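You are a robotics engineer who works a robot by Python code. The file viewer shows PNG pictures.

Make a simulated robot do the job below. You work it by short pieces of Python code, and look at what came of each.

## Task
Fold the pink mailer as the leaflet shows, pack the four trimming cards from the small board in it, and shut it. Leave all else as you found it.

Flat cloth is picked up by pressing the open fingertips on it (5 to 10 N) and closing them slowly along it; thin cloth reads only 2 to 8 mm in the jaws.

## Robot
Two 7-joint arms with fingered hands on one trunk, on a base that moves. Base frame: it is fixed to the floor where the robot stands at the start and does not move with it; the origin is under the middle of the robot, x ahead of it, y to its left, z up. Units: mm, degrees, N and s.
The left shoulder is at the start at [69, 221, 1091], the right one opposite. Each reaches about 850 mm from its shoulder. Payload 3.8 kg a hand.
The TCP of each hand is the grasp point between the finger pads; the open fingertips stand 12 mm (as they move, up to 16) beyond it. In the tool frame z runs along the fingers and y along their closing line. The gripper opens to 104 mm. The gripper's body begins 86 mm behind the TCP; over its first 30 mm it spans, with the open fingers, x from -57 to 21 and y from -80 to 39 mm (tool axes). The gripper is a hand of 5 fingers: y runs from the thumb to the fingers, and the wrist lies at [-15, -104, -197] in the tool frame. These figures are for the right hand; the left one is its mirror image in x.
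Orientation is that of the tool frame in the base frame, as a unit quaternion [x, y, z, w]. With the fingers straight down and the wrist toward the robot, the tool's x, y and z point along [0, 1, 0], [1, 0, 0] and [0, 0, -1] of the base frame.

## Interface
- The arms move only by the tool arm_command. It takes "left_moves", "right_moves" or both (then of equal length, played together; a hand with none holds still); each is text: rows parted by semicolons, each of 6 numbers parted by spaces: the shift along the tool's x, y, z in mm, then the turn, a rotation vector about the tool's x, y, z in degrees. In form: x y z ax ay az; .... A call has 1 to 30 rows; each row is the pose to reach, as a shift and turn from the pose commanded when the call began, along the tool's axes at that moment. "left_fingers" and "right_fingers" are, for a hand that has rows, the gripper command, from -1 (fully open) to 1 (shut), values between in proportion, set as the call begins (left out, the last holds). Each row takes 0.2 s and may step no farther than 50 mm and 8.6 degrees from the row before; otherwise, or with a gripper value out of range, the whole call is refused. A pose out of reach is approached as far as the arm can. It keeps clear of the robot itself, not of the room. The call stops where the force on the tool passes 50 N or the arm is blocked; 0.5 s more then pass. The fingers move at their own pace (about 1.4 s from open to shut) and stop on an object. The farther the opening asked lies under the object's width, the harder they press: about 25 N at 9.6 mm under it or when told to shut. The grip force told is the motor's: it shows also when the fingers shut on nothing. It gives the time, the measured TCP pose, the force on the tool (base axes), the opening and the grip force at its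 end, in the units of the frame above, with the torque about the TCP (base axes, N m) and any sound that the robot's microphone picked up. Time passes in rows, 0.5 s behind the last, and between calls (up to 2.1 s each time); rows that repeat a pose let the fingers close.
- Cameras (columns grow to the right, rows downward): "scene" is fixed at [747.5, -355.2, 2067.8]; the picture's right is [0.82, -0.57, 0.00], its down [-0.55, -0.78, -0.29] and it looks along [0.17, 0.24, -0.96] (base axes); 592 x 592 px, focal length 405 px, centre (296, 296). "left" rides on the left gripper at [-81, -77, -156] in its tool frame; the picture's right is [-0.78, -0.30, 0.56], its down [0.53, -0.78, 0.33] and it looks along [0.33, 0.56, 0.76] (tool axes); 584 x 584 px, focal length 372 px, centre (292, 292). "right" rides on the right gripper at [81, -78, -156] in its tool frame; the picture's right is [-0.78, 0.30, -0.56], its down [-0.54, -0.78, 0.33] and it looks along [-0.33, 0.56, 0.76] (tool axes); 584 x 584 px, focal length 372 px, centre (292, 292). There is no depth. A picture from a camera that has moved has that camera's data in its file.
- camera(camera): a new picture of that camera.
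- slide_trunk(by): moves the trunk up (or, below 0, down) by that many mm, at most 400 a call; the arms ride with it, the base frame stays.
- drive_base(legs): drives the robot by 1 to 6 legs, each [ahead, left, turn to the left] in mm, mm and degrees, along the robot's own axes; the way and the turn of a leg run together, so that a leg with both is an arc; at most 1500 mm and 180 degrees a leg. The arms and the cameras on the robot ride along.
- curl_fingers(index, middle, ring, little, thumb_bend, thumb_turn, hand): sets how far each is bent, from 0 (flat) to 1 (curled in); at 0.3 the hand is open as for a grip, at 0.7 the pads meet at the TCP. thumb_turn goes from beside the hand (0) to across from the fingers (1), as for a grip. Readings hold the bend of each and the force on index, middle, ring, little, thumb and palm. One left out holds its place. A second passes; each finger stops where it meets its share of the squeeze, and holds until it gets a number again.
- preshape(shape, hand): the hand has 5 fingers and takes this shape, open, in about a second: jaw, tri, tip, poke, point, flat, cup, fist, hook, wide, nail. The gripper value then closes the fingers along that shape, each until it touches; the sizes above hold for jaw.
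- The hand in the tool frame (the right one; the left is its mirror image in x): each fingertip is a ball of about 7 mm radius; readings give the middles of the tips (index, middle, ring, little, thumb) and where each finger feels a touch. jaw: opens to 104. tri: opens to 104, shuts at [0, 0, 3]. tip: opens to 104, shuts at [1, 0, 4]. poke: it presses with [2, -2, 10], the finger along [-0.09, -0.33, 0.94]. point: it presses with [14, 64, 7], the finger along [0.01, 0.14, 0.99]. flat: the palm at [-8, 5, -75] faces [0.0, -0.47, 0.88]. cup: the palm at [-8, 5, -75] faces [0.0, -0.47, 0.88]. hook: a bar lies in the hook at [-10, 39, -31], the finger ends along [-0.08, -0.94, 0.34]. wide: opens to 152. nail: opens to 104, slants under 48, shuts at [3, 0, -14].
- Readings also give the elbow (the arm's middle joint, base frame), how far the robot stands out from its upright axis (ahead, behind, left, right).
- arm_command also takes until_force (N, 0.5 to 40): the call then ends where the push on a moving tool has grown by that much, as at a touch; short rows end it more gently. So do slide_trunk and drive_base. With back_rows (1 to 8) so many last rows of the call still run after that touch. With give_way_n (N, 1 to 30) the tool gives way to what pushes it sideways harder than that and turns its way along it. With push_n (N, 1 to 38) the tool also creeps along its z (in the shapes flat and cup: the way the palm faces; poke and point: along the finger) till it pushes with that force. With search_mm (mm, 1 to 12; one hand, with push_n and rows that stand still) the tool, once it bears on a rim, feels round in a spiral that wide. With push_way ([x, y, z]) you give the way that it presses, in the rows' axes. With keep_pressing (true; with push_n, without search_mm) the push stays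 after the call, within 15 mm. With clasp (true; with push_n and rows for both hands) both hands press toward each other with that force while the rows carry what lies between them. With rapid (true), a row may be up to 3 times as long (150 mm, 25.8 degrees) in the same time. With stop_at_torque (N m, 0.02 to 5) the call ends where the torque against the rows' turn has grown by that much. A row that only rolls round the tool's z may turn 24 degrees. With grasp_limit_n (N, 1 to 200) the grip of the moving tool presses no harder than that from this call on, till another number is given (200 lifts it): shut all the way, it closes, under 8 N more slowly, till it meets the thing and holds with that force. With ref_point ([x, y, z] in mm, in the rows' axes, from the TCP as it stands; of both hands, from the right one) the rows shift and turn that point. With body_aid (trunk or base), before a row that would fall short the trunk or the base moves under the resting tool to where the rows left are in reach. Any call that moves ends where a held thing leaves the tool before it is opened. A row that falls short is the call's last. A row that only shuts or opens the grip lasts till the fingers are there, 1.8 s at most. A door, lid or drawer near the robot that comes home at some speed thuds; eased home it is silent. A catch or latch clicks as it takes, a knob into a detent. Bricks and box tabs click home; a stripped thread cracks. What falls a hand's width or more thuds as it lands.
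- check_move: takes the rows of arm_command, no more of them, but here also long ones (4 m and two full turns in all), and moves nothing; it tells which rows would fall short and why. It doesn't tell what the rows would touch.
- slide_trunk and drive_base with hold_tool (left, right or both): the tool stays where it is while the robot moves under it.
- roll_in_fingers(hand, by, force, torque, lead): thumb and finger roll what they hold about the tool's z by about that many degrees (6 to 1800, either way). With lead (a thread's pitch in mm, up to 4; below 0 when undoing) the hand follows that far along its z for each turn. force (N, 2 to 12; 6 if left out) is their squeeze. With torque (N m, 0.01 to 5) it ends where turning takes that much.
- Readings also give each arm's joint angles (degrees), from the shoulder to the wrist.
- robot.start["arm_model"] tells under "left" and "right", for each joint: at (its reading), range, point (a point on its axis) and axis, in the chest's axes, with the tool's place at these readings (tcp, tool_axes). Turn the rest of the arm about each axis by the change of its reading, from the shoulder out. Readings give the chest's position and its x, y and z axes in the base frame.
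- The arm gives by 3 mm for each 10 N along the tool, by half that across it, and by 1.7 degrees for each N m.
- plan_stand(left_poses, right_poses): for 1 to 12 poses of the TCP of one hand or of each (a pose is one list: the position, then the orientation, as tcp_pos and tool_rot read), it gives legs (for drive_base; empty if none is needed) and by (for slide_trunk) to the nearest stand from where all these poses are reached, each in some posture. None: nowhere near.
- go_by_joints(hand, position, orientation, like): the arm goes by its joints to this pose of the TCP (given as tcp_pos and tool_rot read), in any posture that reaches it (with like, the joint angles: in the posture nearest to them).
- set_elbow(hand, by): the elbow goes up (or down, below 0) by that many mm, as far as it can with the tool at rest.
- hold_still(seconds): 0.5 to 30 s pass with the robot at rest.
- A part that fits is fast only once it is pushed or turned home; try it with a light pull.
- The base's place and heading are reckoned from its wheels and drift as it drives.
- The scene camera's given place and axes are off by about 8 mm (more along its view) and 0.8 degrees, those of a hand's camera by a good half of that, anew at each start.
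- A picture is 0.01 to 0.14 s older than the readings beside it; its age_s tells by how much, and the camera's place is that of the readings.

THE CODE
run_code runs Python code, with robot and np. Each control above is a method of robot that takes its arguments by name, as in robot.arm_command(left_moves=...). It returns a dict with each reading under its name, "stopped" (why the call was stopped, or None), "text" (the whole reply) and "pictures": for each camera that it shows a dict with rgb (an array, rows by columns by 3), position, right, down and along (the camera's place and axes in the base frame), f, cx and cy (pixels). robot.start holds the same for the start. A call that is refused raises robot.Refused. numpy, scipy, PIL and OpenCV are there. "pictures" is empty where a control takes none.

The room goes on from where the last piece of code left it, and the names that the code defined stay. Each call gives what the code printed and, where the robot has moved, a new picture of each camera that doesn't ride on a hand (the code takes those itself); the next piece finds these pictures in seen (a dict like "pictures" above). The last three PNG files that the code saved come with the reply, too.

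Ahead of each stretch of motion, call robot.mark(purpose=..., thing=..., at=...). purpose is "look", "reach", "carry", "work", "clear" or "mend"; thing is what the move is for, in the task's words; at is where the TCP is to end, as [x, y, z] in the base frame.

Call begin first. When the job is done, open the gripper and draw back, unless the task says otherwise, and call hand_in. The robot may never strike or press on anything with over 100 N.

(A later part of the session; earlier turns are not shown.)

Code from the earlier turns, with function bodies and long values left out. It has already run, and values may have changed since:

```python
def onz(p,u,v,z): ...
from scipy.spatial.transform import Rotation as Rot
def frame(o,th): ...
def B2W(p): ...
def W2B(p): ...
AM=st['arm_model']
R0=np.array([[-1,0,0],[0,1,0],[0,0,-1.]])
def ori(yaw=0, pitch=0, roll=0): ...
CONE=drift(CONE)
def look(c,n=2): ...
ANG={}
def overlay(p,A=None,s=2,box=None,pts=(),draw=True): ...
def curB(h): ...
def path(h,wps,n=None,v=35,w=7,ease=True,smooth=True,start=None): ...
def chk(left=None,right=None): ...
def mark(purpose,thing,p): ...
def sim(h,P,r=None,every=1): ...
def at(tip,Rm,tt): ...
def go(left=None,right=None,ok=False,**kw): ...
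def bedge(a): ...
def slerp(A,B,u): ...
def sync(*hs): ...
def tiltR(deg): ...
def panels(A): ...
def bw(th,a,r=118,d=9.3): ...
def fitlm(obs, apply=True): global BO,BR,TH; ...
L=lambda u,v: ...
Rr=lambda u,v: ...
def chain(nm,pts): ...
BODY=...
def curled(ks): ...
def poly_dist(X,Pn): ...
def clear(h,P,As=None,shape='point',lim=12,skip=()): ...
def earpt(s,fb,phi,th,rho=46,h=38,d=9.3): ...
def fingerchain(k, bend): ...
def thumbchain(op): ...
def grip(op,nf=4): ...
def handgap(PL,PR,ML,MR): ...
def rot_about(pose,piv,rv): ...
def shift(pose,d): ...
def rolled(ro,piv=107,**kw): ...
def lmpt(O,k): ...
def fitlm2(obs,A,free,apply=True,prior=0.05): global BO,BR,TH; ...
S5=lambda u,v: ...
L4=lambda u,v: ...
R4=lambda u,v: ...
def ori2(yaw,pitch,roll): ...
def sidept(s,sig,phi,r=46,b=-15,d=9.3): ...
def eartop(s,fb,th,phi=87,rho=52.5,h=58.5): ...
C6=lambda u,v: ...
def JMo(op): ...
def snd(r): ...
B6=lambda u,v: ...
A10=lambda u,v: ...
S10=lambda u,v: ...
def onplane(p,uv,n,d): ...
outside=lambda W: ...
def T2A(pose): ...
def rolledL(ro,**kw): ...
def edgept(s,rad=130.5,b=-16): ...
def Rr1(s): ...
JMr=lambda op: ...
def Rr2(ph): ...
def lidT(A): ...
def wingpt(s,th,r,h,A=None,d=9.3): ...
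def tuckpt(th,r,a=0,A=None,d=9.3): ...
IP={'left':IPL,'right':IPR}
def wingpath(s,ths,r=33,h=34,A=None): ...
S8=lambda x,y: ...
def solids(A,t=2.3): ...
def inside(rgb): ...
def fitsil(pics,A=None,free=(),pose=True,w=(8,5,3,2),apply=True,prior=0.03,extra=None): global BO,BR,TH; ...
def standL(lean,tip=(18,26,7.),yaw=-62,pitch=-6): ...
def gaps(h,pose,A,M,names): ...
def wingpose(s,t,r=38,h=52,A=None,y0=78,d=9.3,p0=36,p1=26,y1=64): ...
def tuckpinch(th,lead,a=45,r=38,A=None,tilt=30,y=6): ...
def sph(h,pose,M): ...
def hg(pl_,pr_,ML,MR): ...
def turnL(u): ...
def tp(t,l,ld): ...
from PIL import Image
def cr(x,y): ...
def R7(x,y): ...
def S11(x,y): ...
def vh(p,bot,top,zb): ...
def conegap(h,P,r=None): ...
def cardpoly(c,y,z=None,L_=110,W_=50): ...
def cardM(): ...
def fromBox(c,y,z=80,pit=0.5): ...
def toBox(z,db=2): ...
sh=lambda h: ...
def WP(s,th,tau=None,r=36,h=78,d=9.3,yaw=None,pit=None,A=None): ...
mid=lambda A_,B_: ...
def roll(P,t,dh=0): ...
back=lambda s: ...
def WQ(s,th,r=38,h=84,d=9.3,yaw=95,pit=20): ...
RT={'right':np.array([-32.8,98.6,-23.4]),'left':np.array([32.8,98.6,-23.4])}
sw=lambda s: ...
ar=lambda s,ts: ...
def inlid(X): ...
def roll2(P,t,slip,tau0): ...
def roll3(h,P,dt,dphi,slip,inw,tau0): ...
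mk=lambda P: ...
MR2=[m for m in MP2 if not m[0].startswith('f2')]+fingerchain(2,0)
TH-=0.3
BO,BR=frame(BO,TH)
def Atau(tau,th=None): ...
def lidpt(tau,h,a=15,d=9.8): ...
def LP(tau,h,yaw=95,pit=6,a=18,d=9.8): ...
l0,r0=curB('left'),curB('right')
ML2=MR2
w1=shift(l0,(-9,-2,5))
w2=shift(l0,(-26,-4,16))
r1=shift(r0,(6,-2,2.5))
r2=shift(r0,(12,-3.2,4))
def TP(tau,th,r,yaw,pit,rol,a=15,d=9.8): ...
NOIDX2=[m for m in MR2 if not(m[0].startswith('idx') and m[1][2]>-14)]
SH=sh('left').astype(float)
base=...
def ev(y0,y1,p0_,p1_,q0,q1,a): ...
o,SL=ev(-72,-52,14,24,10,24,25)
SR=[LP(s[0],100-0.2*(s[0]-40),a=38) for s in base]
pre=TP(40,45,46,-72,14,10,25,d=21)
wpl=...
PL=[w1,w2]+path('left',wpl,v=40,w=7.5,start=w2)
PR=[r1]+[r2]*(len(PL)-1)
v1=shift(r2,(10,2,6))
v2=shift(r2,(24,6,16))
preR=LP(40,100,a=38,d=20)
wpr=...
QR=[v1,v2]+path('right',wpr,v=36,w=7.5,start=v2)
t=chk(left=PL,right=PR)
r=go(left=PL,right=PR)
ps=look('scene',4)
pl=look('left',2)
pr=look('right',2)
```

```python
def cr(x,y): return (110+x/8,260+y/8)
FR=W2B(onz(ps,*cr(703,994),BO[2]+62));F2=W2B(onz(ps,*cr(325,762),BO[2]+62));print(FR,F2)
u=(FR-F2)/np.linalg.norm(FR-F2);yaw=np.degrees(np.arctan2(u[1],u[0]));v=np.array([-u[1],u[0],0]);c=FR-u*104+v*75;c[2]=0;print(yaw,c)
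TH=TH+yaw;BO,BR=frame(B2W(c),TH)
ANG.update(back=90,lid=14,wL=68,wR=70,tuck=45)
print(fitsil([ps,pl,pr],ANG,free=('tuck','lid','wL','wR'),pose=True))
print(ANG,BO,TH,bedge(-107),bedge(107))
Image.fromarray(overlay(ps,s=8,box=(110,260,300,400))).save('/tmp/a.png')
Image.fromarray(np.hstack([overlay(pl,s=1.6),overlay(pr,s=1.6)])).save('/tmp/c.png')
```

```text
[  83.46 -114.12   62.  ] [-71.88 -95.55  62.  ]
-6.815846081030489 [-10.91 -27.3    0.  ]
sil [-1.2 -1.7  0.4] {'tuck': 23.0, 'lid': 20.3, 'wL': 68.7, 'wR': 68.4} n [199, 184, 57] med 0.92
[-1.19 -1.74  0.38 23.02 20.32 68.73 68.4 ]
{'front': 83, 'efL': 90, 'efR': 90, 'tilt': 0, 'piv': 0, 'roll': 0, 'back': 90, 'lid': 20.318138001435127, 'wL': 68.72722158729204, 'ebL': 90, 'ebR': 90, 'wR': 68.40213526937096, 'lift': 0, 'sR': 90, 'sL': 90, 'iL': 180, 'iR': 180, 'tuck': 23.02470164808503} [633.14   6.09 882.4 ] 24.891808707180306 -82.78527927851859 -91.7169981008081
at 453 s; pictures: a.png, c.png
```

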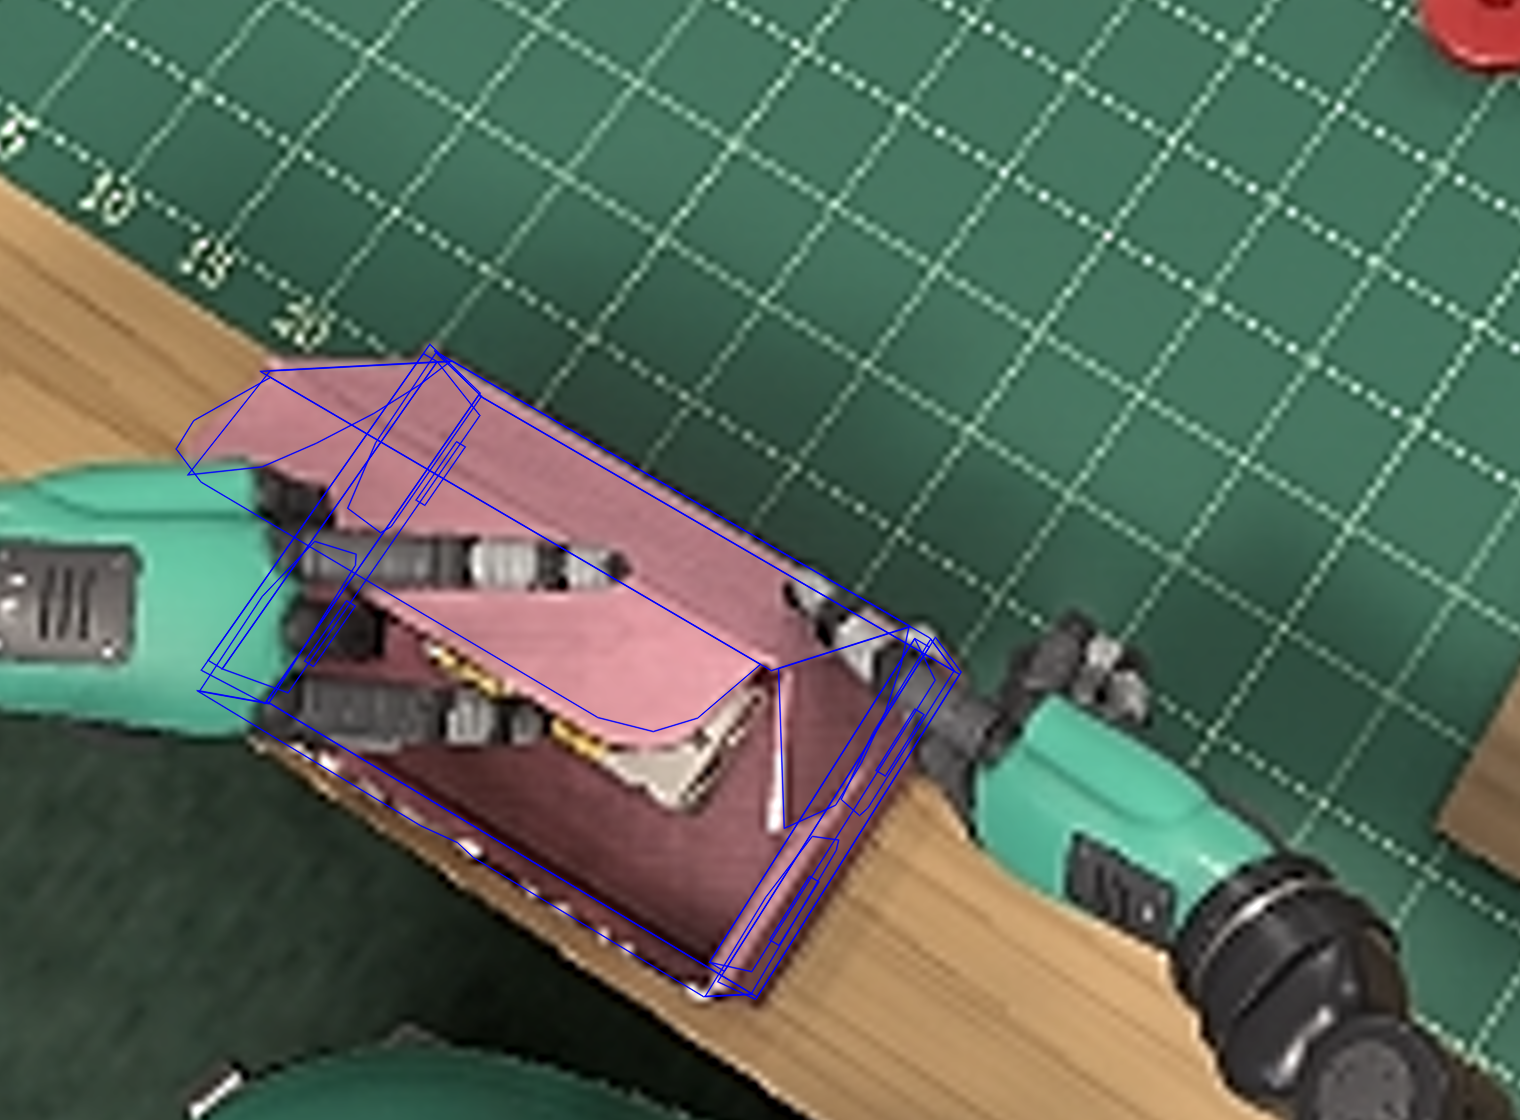

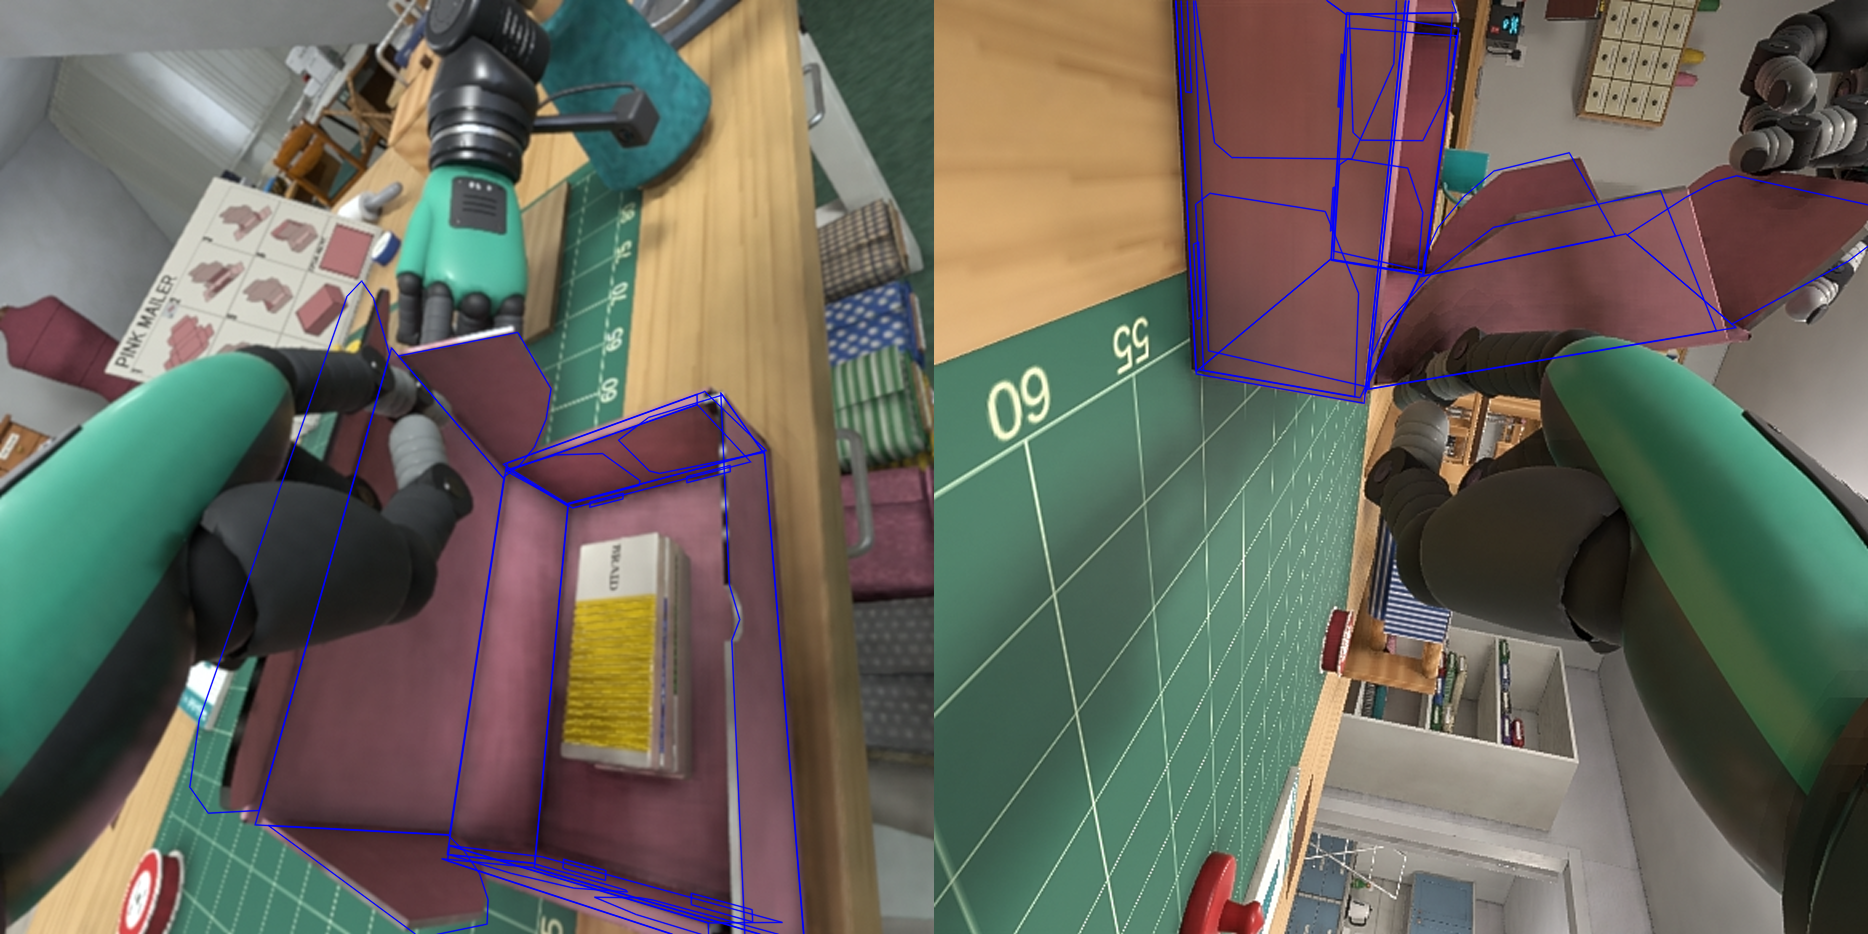

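```python
ANG.update(back=90,lid=18.5,wL=70,wR=70,tuck=45)
for h in ('left','right'):
    p,Rm=curB(h);T=np.array(r[h+'_fingertips']);print(h,'idx',(p+Rm@T[0]).round(),'ring',(p+Rm@T[2]).round(),inlid(p+Rm@T[2]))
print('ring touch',inlid(p+Rm@np.array(r['right_touch'][2])))
clear('left',[curB('left')],ANG,MR2,lim=25);clear('right',[curB('right')],ANG,MR2,lim=25)
def RR(s,tau,thw=98,ri=32,rt=12,gap=0,th=50,ar=74,pit=12,dw=9.3):
    hd='right' if s>0 else 'left';A=Atau(tau,th)
    Rg=tuckpt(th,rt,s*ar,A,9.3+gap);vt=RT[hd]-IP[hd];Lv=np.linalg.norm(vt)
    hs=np.arange(60,118,0.25);I=np.array([wingpt(s,thw,ri,h_,A,dw) for h_ in hs]);k=np.abs(np.linalg.norm(I-Rg,axis=1)-Lv).argmin();I=I[k]
    Rn=Rot.from_euler('x',tau+22,degrees=True).as_matrix()@ori(s*95,pit,0)
    a_=Rn@vt/Lv;b_=(Rg-I)/np.linalg.norm(Rg-I);ax=np.cross(a_,b_);Rm=Rot.from_rotvec(ax/np.linalg.norm(ax)*np.arcsin(np.linalg.norm(ax))).as_matrix()@Rn
    RR.h=hs[k];return at(I,Rm,IP[hd])
for tau in (12,30,50):
    for s,h in ((1,'right'),):
        P=RR(s,tau);e=Rot.from_matrix(P[1]@R0.T).as_euler('ZXY',degrees=True);print(tau,'h',RR.h,'ypr',e.round(),'idx',(P[0]+P[1]@IP[h]).round(),'wrist',(P[0]+P[1]@[-15,-104,-197]).round())
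        clear(h,[P],dict(Atau(tau,50),wL=98,wR=98),MR2,lim=14)
print(sh('left'),sh('right'),W2B(CONE).round())
```

```text
left idx [ 40. -28. 187.] ring [ 46.  21. 225.] [ 46.2 169.1  -8.2]
right idx [107.  60.  77.] ring [ 79.  52. 133.] [78.6 71.6 -8.3]
ring touch [98.6 79.8  2.7]
1 [-21. -41. 174.] low idxT 182 ['tuck:f1 -5']
1 [161.  94.  81.] low camT 62 ['back:idxT 11', 'lid:f2 -3', 'ebR:idxT 11', 'wR:f2 -3', 'sR:idxT 6', 'tR:idxT 6', 'iR:idxT 7']
12 h 95.5 ypr [100.  13. -37.] idx [102.  15. 149.] wrist [318. -44. 282.]
1 [162.  37. 143.] low th 141 ['lid:f2T 12', 'tuck:f2T 3', 'wR:idxT -1']
30 h 95.5 ypr [104.   9. -55.] idx [102.  -9. 129.] wrist [ 318. -106.  237.]
1 [162.  14. 130.] low camT 116 ['lid:f2T 12', 'tuck:f2T 3', 'wR:idxT -1']
50 h 95.5 ypr [106.   4. -75.] idx [102. -27.  99.] wrist [ 318. -155.  167.]
1 [162.  -6. 108.] low camT 38 ['lid:f2T 12', 'tuck:f2T 3', 'wR:idxT -1']
[-214. -399.  374.] [ 221. -315.  374.] [424.  -7. 155.]
at 453 s; pictures: none, as the robot has not moved
```

```python
import inspect
ps=look('scene');pl=look('left');pr=look('right')
from PIL import Image
Image.fromarray(overlay(ps,s=8,box=(110,230,300,400))).save('a.png')
Image.fromarray(np.hstack([overlay(pl,s=1.6),overlay(pr,s=1.6)])).save('b.png')
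Image.fromarray(overlay(ps,s=2,draw=False)).save('c.png')
```

```text
at 453 s; pictures: a.png, b.png, c.png
```

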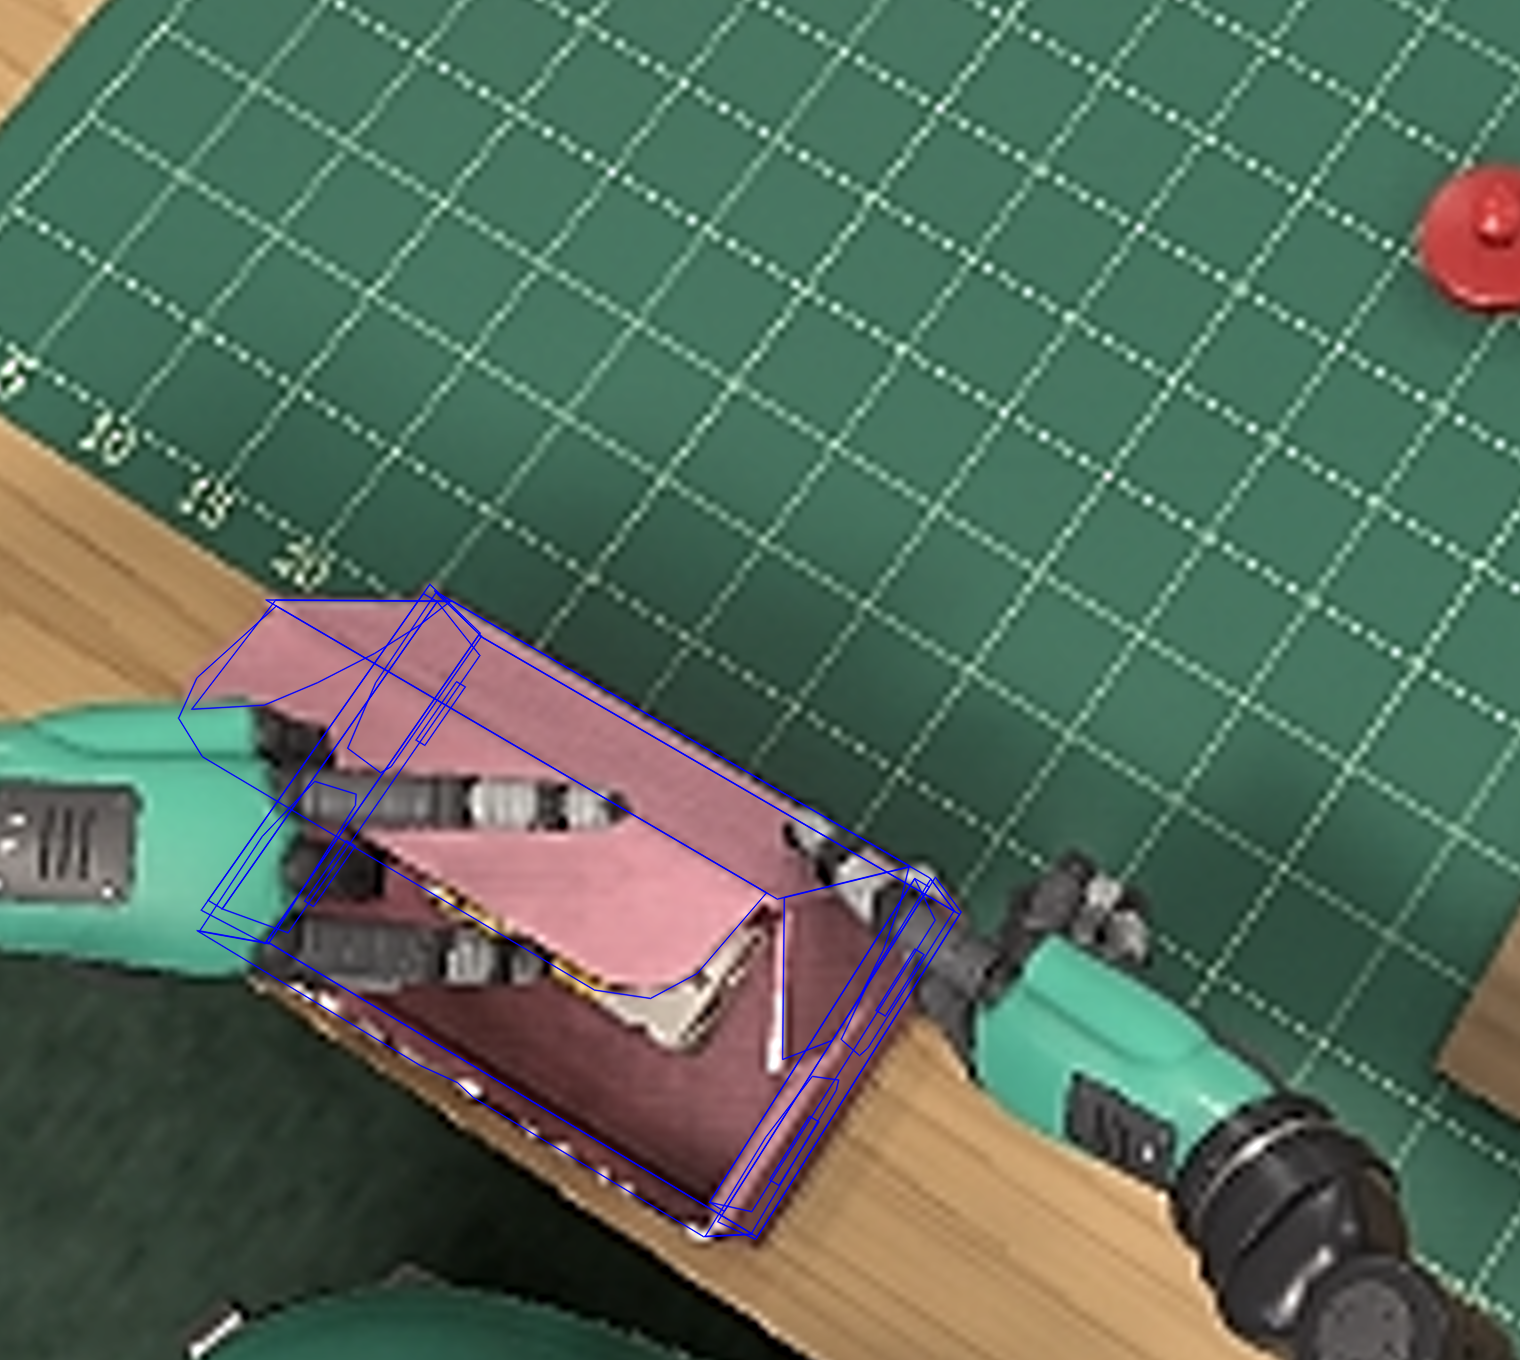

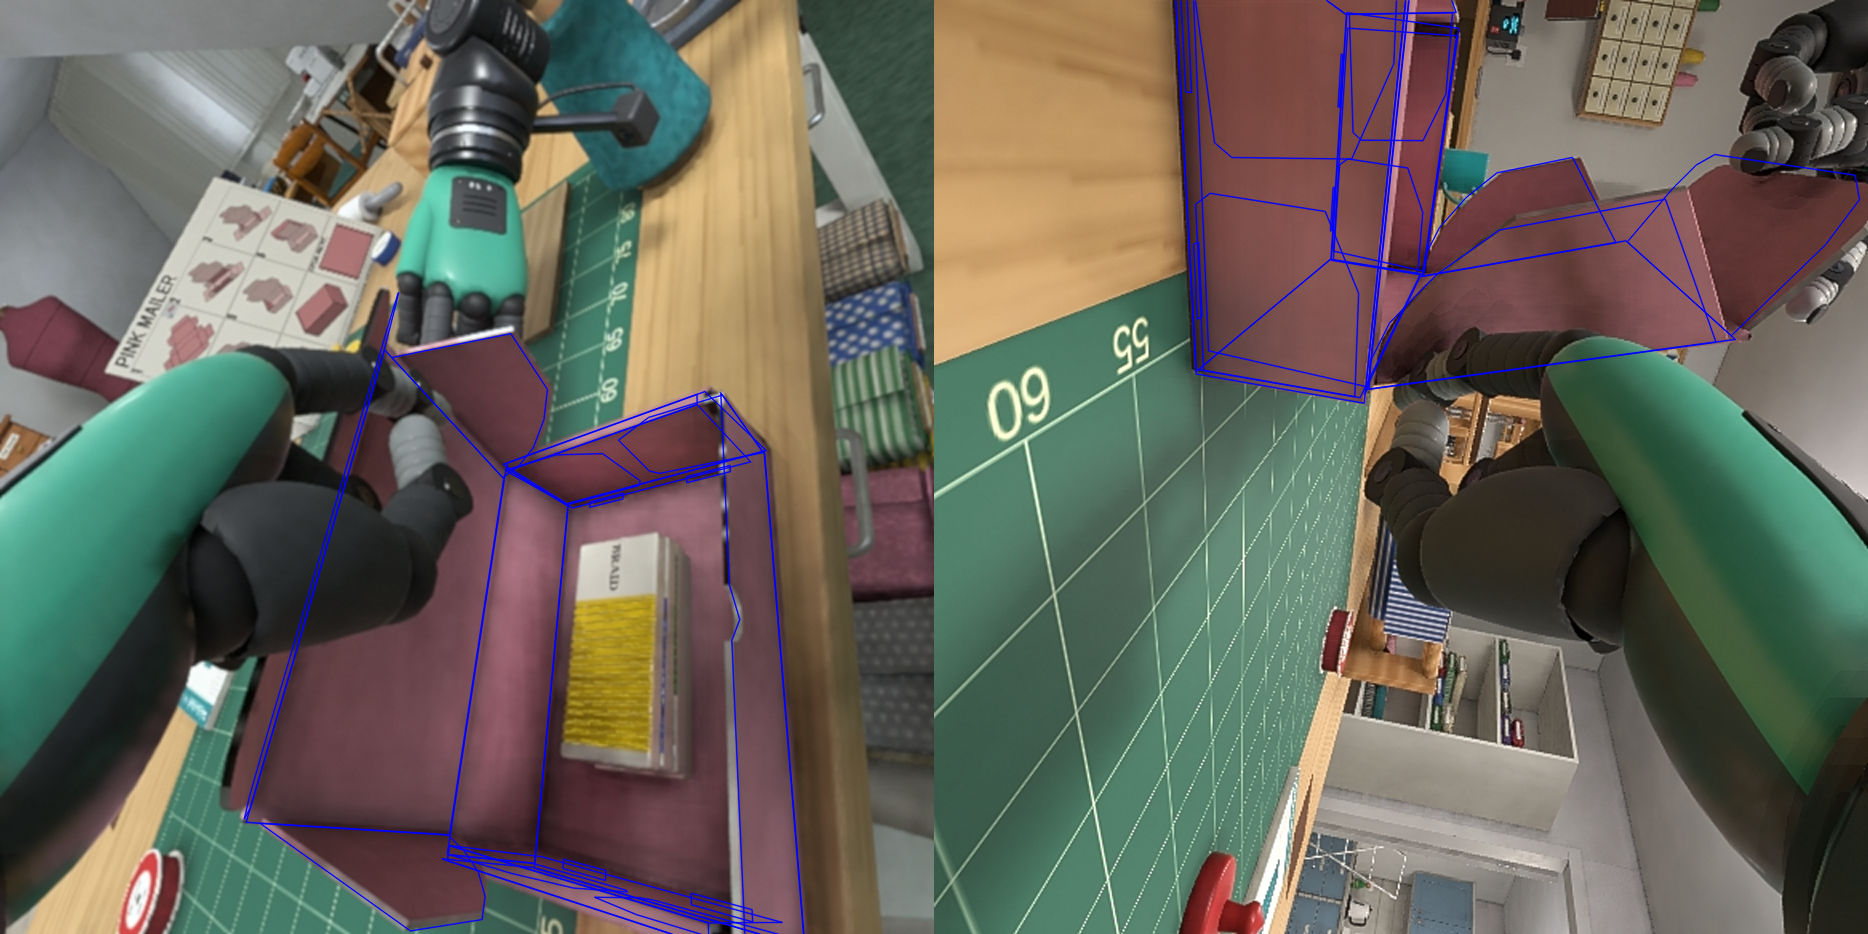

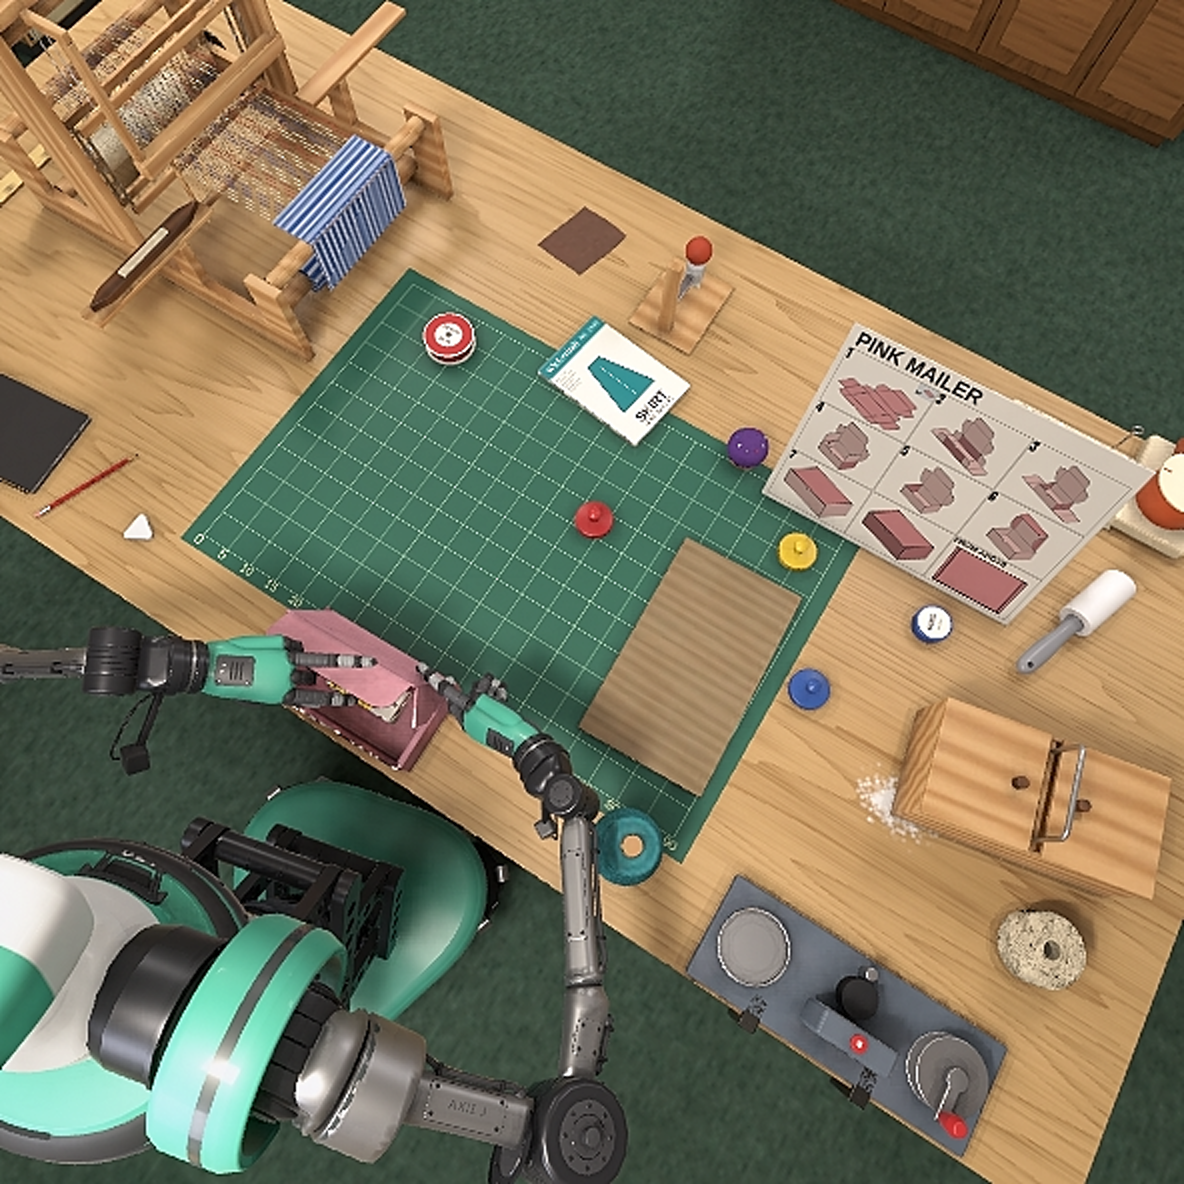

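```python
import linecache
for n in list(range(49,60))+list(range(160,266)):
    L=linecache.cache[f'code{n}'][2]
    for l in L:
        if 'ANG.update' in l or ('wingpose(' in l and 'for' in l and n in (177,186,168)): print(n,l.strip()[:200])
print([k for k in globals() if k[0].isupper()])
print(MR2); print(BODY)
```

```text
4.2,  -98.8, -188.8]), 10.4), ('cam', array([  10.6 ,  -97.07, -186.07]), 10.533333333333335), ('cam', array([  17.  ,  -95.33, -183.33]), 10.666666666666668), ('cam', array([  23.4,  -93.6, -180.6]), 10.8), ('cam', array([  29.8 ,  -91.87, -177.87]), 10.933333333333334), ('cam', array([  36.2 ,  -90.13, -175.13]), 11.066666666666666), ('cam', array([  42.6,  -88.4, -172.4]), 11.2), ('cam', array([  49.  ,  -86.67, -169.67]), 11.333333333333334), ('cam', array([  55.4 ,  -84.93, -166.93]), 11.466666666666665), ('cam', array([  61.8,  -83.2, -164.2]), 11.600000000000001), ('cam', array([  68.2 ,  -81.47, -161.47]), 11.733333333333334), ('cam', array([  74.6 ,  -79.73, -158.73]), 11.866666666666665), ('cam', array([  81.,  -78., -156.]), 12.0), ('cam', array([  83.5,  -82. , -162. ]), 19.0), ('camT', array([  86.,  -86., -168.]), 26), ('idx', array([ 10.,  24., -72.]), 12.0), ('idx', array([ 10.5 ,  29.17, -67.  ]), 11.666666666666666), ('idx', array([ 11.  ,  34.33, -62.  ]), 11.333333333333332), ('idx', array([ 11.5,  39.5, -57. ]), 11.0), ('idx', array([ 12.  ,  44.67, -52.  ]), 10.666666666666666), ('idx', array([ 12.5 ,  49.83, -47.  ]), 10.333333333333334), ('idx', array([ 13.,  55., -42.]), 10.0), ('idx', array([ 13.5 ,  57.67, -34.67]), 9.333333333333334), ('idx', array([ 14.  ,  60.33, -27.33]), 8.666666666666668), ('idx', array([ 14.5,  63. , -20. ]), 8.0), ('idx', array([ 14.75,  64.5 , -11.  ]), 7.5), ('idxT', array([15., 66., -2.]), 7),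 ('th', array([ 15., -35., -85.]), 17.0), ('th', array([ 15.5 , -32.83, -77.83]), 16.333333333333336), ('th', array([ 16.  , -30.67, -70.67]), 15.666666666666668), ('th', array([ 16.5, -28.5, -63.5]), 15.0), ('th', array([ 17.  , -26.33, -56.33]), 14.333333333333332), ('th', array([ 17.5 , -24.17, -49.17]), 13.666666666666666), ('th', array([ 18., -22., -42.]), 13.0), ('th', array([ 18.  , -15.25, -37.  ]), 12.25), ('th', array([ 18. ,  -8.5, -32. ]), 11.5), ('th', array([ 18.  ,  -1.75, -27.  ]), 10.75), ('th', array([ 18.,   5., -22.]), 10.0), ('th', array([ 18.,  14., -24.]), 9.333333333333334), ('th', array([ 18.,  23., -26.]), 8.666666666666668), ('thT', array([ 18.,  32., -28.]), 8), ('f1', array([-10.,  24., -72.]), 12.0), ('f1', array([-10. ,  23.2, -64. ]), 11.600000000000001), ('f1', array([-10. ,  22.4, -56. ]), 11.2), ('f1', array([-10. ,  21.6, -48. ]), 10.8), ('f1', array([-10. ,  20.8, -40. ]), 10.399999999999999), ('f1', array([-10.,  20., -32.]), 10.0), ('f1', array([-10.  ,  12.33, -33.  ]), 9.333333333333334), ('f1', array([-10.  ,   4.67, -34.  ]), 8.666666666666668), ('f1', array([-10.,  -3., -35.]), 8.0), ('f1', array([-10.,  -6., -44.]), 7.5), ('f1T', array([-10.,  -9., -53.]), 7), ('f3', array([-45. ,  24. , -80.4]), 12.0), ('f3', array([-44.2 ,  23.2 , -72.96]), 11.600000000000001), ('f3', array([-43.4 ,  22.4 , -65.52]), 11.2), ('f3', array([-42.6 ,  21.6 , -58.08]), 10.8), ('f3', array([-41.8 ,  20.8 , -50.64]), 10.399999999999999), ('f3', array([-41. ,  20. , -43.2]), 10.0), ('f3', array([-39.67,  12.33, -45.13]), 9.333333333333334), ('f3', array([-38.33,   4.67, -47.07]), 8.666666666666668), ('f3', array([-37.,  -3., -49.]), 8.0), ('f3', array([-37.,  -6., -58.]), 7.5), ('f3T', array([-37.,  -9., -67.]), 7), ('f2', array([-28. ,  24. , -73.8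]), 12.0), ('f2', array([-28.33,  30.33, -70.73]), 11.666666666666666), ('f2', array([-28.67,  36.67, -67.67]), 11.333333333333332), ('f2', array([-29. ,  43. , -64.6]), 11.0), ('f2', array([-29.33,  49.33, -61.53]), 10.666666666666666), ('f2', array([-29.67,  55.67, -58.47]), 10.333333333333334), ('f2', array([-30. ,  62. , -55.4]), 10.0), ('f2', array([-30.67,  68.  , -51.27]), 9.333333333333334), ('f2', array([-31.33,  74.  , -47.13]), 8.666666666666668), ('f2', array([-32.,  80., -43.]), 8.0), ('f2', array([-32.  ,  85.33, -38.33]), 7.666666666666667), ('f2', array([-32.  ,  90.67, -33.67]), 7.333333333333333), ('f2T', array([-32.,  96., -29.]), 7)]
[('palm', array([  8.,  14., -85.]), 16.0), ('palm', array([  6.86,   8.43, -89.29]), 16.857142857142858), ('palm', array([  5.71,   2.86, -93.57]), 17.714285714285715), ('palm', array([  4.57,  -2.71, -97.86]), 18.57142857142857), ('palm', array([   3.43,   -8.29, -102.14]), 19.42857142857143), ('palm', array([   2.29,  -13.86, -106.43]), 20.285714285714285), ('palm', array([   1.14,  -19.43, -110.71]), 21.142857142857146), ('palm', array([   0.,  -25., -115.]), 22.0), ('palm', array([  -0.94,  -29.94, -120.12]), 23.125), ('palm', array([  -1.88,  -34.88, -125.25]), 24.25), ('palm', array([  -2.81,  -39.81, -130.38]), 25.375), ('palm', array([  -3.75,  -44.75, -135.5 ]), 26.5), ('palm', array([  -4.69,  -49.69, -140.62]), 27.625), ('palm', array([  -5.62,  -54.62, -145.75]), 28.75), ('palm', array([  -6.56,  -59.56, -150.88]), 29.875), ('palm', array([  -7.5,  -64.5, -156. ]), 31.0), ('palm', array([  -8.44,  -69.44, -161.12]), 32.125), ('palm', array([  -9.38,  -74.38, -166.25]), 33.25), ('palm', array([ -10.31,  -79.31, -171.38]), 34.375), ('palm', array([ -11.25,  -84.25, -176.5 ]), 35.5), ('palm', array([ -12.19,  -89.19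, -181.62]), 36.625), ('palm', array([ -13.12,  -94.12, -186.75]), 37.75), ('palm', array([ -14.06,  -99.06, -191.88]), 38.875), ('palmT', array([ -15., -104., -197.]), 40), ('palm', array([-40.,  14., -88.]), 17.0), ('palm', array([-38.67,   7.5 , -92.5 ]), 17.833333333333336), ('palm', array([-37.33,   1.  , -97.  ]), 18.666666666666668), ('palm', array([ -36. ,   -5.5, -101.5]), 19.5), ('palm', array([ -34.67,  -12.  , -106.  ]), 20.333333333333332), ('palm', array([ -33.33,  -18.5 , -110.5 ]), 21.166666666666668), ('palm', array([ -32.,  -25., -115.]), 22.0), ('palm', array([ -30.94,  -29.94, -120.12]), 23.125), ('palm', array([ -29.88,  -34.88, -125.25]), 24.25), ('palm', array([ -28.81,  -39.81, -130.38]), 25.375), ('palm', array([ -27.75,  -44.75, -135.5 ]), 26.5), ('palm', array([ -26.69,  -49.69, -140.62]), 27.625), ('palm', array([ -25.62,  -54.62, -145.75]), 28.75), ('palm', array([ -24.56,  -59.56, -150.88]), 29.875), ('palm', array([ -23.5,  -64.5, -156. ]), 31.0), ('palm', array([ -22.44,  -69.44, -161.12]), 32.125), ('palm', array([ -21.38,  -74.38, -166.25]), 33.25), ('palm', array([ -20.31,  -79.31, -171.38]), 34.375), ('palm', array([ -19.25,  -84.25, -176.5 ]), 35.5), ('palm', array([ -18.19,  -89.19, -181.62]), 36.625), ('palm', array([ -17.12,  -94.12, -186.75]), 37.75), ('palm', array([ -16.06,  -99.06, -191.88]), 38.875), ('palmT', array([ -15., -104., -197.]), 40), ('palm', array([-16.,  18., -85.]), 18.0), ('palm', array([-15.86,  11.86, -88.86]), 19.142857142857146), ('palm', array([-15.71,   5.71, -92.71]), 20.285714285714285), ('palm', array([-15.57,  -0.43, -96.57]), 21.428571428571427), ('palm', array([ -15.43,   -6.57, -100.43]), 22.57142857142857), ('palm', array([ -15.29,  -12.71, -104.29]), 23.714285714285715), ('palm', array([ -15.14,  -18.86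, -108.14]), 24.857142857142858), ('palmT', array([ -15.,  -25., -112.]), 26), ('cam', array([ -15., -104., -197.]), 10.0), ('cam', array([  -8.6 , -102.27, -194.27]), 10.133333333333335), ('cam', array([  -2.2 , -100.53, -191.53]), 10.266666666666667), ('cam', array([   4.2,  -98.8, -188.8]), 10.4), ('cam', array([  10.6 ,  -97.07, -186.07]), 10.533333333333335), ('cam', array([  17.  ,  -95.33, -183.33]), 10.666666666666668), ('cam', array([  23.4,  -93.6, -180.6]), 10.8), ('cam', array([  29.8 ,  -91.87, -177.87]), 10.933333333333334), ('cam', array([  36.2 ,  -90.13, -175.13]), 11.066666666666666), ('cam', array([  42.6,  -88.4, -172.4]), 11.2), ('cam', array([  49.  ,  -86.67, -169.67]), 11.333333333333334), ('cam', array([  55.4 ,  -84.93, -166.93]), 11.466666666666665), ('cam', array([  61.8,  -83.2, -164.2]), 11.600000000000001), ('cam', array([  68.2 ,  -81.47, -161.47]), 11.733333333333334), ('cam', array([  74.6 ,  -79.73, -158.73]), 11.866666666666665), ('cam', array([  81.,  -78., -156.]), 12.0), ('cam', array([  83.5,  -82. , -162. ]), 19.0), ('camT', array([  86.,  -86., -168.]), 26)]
at 453 s; pictures: none, as the robot has not moved
```

```python
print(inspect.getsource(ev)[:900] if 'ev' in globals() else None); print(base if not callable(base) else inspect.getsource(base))
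print(AM['right']['range'],AM['left']['range'])
def ypr(Rm): return Rot.from_matrix(Rm@R0.T).as_euler('ZXY',degrees=True).round(1)
for h in ('left','right'):
    p,Rm=curB(h);print(h,p.round(1),ypr(Rm),'idx',(p+Rm@IP[h]).round(),'ring',(p+Rm@RT[h]).round())
def toCur(pose,o=(-6,70,0),yaw=5):
    Z=Rot.from_euler('z',yaw,degrees=True).as_matrix();return (np.array(o,float)+Z@pose[0],Z@pose[1])
for t in (14,30,42,52):
    q=RR(-1,t);print(t,'RR left',ypr(q[1]),RR.h,'idx',(q[0]+q[1]@IP['left']).round(),'ring',(q[0]+q[1]@RT['left']).round(),'wrist',(q[0]+q[1]@np.array([15,-104,-197])).round())
    clear('left',[q],dict(Atau(t,50),wL=98,wR=98),MR2,lim=14)
sim('left',[toCur(RR(-1,t)) for t in (14,22,30,42,52)])
```

```text
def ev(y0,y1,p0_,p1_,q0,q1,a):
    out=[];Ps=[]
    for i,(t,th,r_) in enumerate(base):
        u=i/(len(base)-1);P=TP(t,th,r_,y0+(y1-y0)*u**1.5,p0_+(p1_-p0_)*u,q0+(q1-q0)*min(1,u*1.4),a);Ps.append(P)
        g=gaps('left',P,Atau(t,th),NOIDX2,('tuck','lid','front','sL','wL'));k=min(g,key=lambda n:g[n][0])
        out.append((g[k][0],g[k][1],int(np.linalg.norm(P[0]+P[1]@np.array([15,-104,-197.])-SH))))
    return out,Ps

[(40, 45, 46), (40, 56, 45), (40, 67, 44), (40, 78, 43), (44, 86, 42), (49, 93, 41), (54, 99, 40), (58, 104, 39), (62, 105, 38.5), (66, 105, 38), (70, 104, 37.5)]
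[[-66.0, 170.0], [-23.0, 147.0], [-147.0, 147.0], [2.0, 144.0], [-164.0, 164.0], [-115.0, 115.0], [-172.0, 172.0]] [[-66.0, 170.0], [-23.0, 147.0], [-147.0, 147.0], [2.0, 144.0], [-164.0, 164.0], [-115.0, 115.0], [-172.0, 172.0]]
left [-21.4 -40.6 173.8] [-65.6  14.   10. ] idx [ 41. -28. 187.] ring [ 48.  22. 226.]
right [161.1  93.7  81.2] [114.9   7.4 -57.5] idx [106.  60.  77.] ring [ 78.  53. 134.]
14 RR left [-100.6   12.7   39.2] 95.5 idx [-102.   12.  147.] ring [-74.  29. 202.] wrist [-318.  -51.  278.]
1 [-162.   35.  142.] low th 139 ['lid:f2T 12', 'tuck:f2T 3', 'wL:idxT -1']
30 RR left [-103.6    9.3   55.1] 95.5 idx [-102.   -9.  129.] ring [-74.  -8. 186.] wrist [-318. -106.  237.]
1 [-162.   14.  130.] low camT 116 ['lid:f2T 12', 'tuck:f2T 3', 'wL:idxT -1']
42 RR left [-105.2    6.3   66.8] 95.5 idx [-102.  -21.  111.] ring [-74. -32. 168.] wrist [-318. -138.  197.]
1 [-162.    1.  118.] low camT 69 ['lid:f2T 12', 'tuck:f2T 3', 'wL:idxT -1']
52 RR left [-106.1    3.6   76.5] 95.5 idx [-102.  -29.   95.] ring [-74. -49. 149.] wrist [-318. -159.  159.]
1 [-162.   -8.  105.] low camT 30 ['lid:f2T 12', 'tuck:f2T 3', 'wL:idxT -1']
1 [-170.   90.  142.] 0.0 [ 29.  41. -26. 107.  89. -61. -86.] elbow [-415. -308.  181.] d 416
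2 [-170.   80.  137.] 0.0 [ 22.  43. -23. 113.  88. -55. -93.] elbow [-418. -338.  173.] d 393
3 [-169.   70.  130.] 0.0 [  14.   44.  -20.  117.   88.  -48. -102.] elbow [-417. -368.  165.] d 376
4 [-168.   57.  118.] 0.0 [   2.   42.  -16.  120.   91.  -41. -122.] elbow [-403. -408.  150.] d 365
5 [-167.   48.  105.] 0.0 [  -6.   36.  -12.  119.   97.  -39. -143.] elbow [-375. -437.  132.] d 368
at 453 s; pictures: none, as the robot has not moved
```

```python
RL=ori(-66,14,10)
WL=[at((36,-70,186),RL,IP['left']),at((29,-98,150),RL,IP['left']),at((25,-96,80),RL,IP['left']),at((25,-90,50),RL,IP['left'])]
PL=path('left',WL,v=30,w=7)
preR=WP(1,62,14,36,85,13,yaw=92,pit=14)
wait=shift(toCur(preR),(18,8,0))
WR=[at((118,72,90),ori(110,9,-48),IP['right']),wait]
PR=path('right',WR,n=len(PL))
print(len(PL),wait[0].round(),ypr(wait[1]))
clear('left',PL,ANG,MR2,lim=14);clear('right',PR,ANG,MR2,lim=14);conegap('right',PR)
PP=[at((25,b,50),RL,IP['left']) for b in (-82,-70,-56,-42,-28,-16,-9)]
sim('left',PL+PP,every=3);sim('right',PR,every=3)
clear('left',[at((25,-80,50),RL,IP['left'])],dict(ANG,lid=14),MR2,lim=25)
chk(left=PL+PP,right=PR+[PR[-1]]*len(PP))
```

```text
8 [194. 132. 124.] [97. 14. -0.]
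1 [-24. -62. 174.] low idxT 182 ['tuck:f3 5']
2 [-26. -82. 173.] low idxT 182 ['tuck:f2T 11']
3 [ -30. -102.  158.] low idxT 166 ['tuck:f2T 9']
4 [ -34. -110.  131.] low idxT 140 []
5 [ -36. -110.  105.] low idxT 113 []
6 [ -37. -109.   78.] low idxT 87 []
7 [ -37. -107.   57.] low idxT 65 []
8 [ -37. -102.   37.] low idxT 46 ['front:idxT 8']
1 [170.  99.  87.] low th 77 ['lid:idxT 8', 'wR:idxT 8']
2 [177. 105.  93.] low th 86 []
3 [181. 111.  99.] low th 96 []
4 [186. 117. 105.] low th 107 []
5 [190. 122. 111.] low idxT 116 []
6 [192. 126. 116.] low idxT 124 []
7 [194. 130. 120.] low idxT 130 []
8 [194. 132. 124.] low idxT 134 []
cone gap [31, 39, 44, 60, 73, 88, 86, 83]
1 [-24. -62. 174.] 0.0 [ 40.  41. -49. 140.  54. -67.  -1.] elbow [-416. -278.  199.] d 268
4 [ -34. -110.  131.] 15.2 [ 55.  56. -73. 144.  52. -48.   8.] elbow [-465. -293.  267.] d 250
7 [ -37. -107.   57.] 0.0 [ 45.  58. -80. 141.  34. -40.   9.] elbow [-465. -321.  244.] d 267
10 [-37. -82.  37.] 0.0 [ 46.  55. -81. 134.  36. -37.   7.] elbow [-457. -309.  238.] d 298
13 [-37. -40.  37.] 0.0 [ 51.  51. -81. 127.  44. -35.   2.] elbow [-448. -284.  240.] d 332
15 [-37. -21.  37.] 0.0 [ 53.  49. -81. 123.  48. -35.  -1.] elbow [-443. -273.  242.] d 349
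1 [170.  99.  87.] 0.0 [ -21.   74.    2.  115.  134.  -34. -136.] elbow [ 497. -266.  289.] d 386
4 [186. 117. 105.] 0.0 [  11.   74.  -18.  106.  123.  -52. -102.] elbow [ 486. -222.  291.] d 423
7 [194. 130. 120.] 0.0 [ 36.  62. -30.  89. 115. -78. -79.] elbow [ 447. -165.  263.] d 485
8 [194. 132. 124.] 0.0 [ 41.  59. -32.  84. 114. -84. -75.] elbow [ 435. -149.  261.] d 502
1 [-37. -92.  37.] low idxT 46 ['front:idxT -2']
check: left hand would fall short: row 3, 4, 5, 6 (row 3: joint 4 at its end (1 is at the shoulder); short by 27.0 mm and 0.0 degrees; another posture of the arm reaches the last pose; with body_aid the robot looks for a place from which the rows are in reach)
left fingertips at the last pose, as now bent (base frame): [[634.0, -20.0, 932.0], [582.0, 44.0, 974.0], [682.0, -6.0, 971.0], [593.0, 67.0, 987.0], [601.0, -2.0, 949.0]]
right fingertips at the last pose, as now bent (base frame): [[792.0, -70.0, 1022.0], [855.0, -125.0, 1060.0], [815.0, -21.0, 1053.0], [880.0, -115.0, 1068.0], [808.0, -103.0, 1040.0]]
at 453 s; pictures: scene
```

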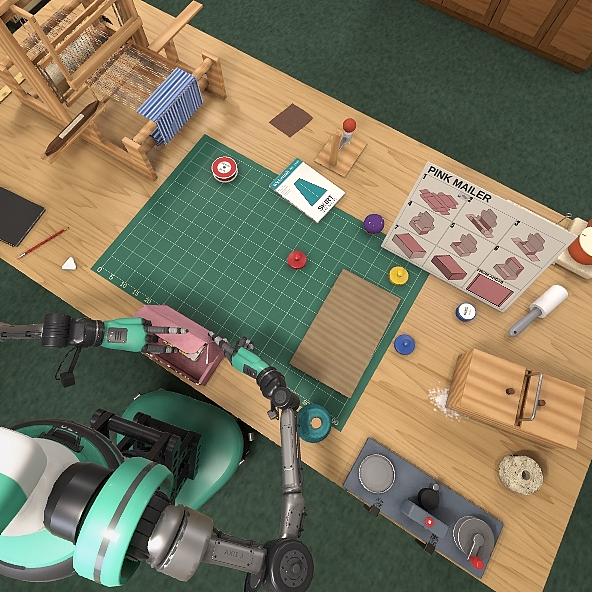

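```python
RL=ori(-76,14,2)
WL=[at((34,-70,186),ori(-68,14,7),IP['left']),at((27,-102,160),ori(-73,14,3),IP['left']),at((25,-98,85),RL,IP['left']),at((25,-90,48),RL,IP['left'])]
PL=path('left',WL,n=8)
PR=path('right',WR,n=len(PL))
clear('left',PL,ANG,MR2,lim=14);clear('left',PL,dict(ANG,lid=12),MR2,lim=10)
PP=[at((25,b,48),RL,IP['left']) for b in (-82,-70,-56,-42,-28,-16,-9)]
sim('left',PL+PP,every=1)
clear('left',[at((25,-80,48),RL,IP['left'])],dict(ANG,lid=14),MR2,lim=25)
print(gaps('left',at((25,-80,48),RL,IP['left']),ANG,NOIDX2,('front','sL','iL','wL')))
t=chk(left=PL+PP,right=PR+[PR[-1]]*len(PP))
```

```text
1 [-25. -62. 173.] low idxT 182 ['tuck:f3 4']
2 [-29. -82. 172.] low idxT 181 ['tuck:f2T 8']
3 [ -35. -103.  155.] low idxT 164 []
4 [ -37. -106.  130.] low idxT 140 []
5 [ -38. -103.  101.] low idxT 112 []
6 [-38. -99.  75.] low idxT 85 []
7 [-38. -96.  53.] low idxT 63 ['front:idxT 14']
8 [-38. -91.  33.] low idxT 44 ['front:f1 -2']
1 [-25. -62. 173.] low idxT 182 ['tuck:f2T 2']
2 [-29. -82. 172.] low idxT 181 ['tuck:f2T 9']
3 [ -35. -103.  155.] low idxT 164 []
4 [ -37. -106.  130.] low idxT 140 []
5 [ -38. -103.  101.] low idxT 112 []
6 [-38. -99.  75.] low idxT 85 []
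7 [-38. -96.  53.] low idxT 63 []
8 [-38. -91.  33.] low idxT 44 ['front:f1 -2']
1 [-25. -62. 173.] 0.0 [ 40.  42. -48. 139.  58. -66.  -3.] elbow [-418. -279.  201.] d 274
2 [-29. -82. 172.] 0.0 [ 38.  44. -47. 142.  61. -65.  -4.] elbow [-427. -291.  204.] d 262
3 [ -35. -103.  155.] 0.0 [ 35.  48. -47. 142.  67. -62. -10.] elbow [-439. -312.  207.] d 258
4 [ -37. -106.  130.] 0.0 [ 32.  50. -48. 140.  69. -59. -16.] elbow [-441. -323.  204.] d 271
5 [ -38. -103.  101.] 0.0 [ 29.  50. -50. 137.  69. -56. -21.] elbow [-439. -331.  199.] d 286
6 [-38. -99.  75.] 0.0 [ 28.  49. -52. 133.  69. -54. -26.] elbow [-436. -335.  194.] d 303
7 [-38. -96.  53.] 0.0 [ 26.  49. -53. 130.  69. -52. -29.] elbow [-433. -338.  188.] d 317
8 [-38. -91.  33.] 0.0 [ 26.  48. -54. 127.  69. -50. -32.] elbow [-429. -340.  183.] d 331
9 [-38. -83.  33.] 0.0 [ 26.  47. -54. 125.  70. -50. -33.] elbow [-426. -335.  182.] d 338
10 [-38. -71.  33.] 0.0 [ 28.  45. -54. 123.  71. -51. -34.] elbow [-421. -327.  180.] d 348
11 [-38. -57.  33.] 0.0 [ 29.  43. -54. 120.  72. -52. -35.] elbow [-416. -318.  178.] d 361
12 [-38. -43.  33.] 0.0 [ 31.  42. -54. 118.  73. -53. -36.] elbow [-411. -309.  177.] d 373
13 [-38. -29.  33.] 0.0 [ 32.  40. -54. 115.  74. -53. -38.] elbow [-405. -300.  175.] d 385
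14 [-38. -17.  33.] 0.0 [ 34.  39. -54. 112.  75. -54. -39.] elbow [-401. -292.  175.] d 396
15 [-38. -10.  33.] 0.0 [ 34.  38. -54. 111.  76. -54. -40.] elbow [-398. -288.  174.] d 402
1 [-38. -81.  33.] low idxT 44 ['front:f1 -4']
{'front': (-4, 'f1', 66), 'sL': (40, 'f3', 89), 'iL': (34, 'f3', 81), 'wL': (33, 'palm', 143)}
check: every row is in reach
left fingertips at the last pose, as now bent (base frame): [[635.0, -20.0, 930.0], [601.0, 57.0, 969.0], [688.0, -13.0, 963.0], [618.0, 78.0, 979.0], [608.0, 6.0, 948.0]]
right fingertips at the last pose, as now bent (base frame): [[792.0, -70.0, 1022.0], [855.0, -125.0, 1060.0], [815.0, -21.0, 1053.0], [880.0, -115.0, 1068.0], [808.0, -103.0, 1040.0]]
at 453 s; pictures: scene
```

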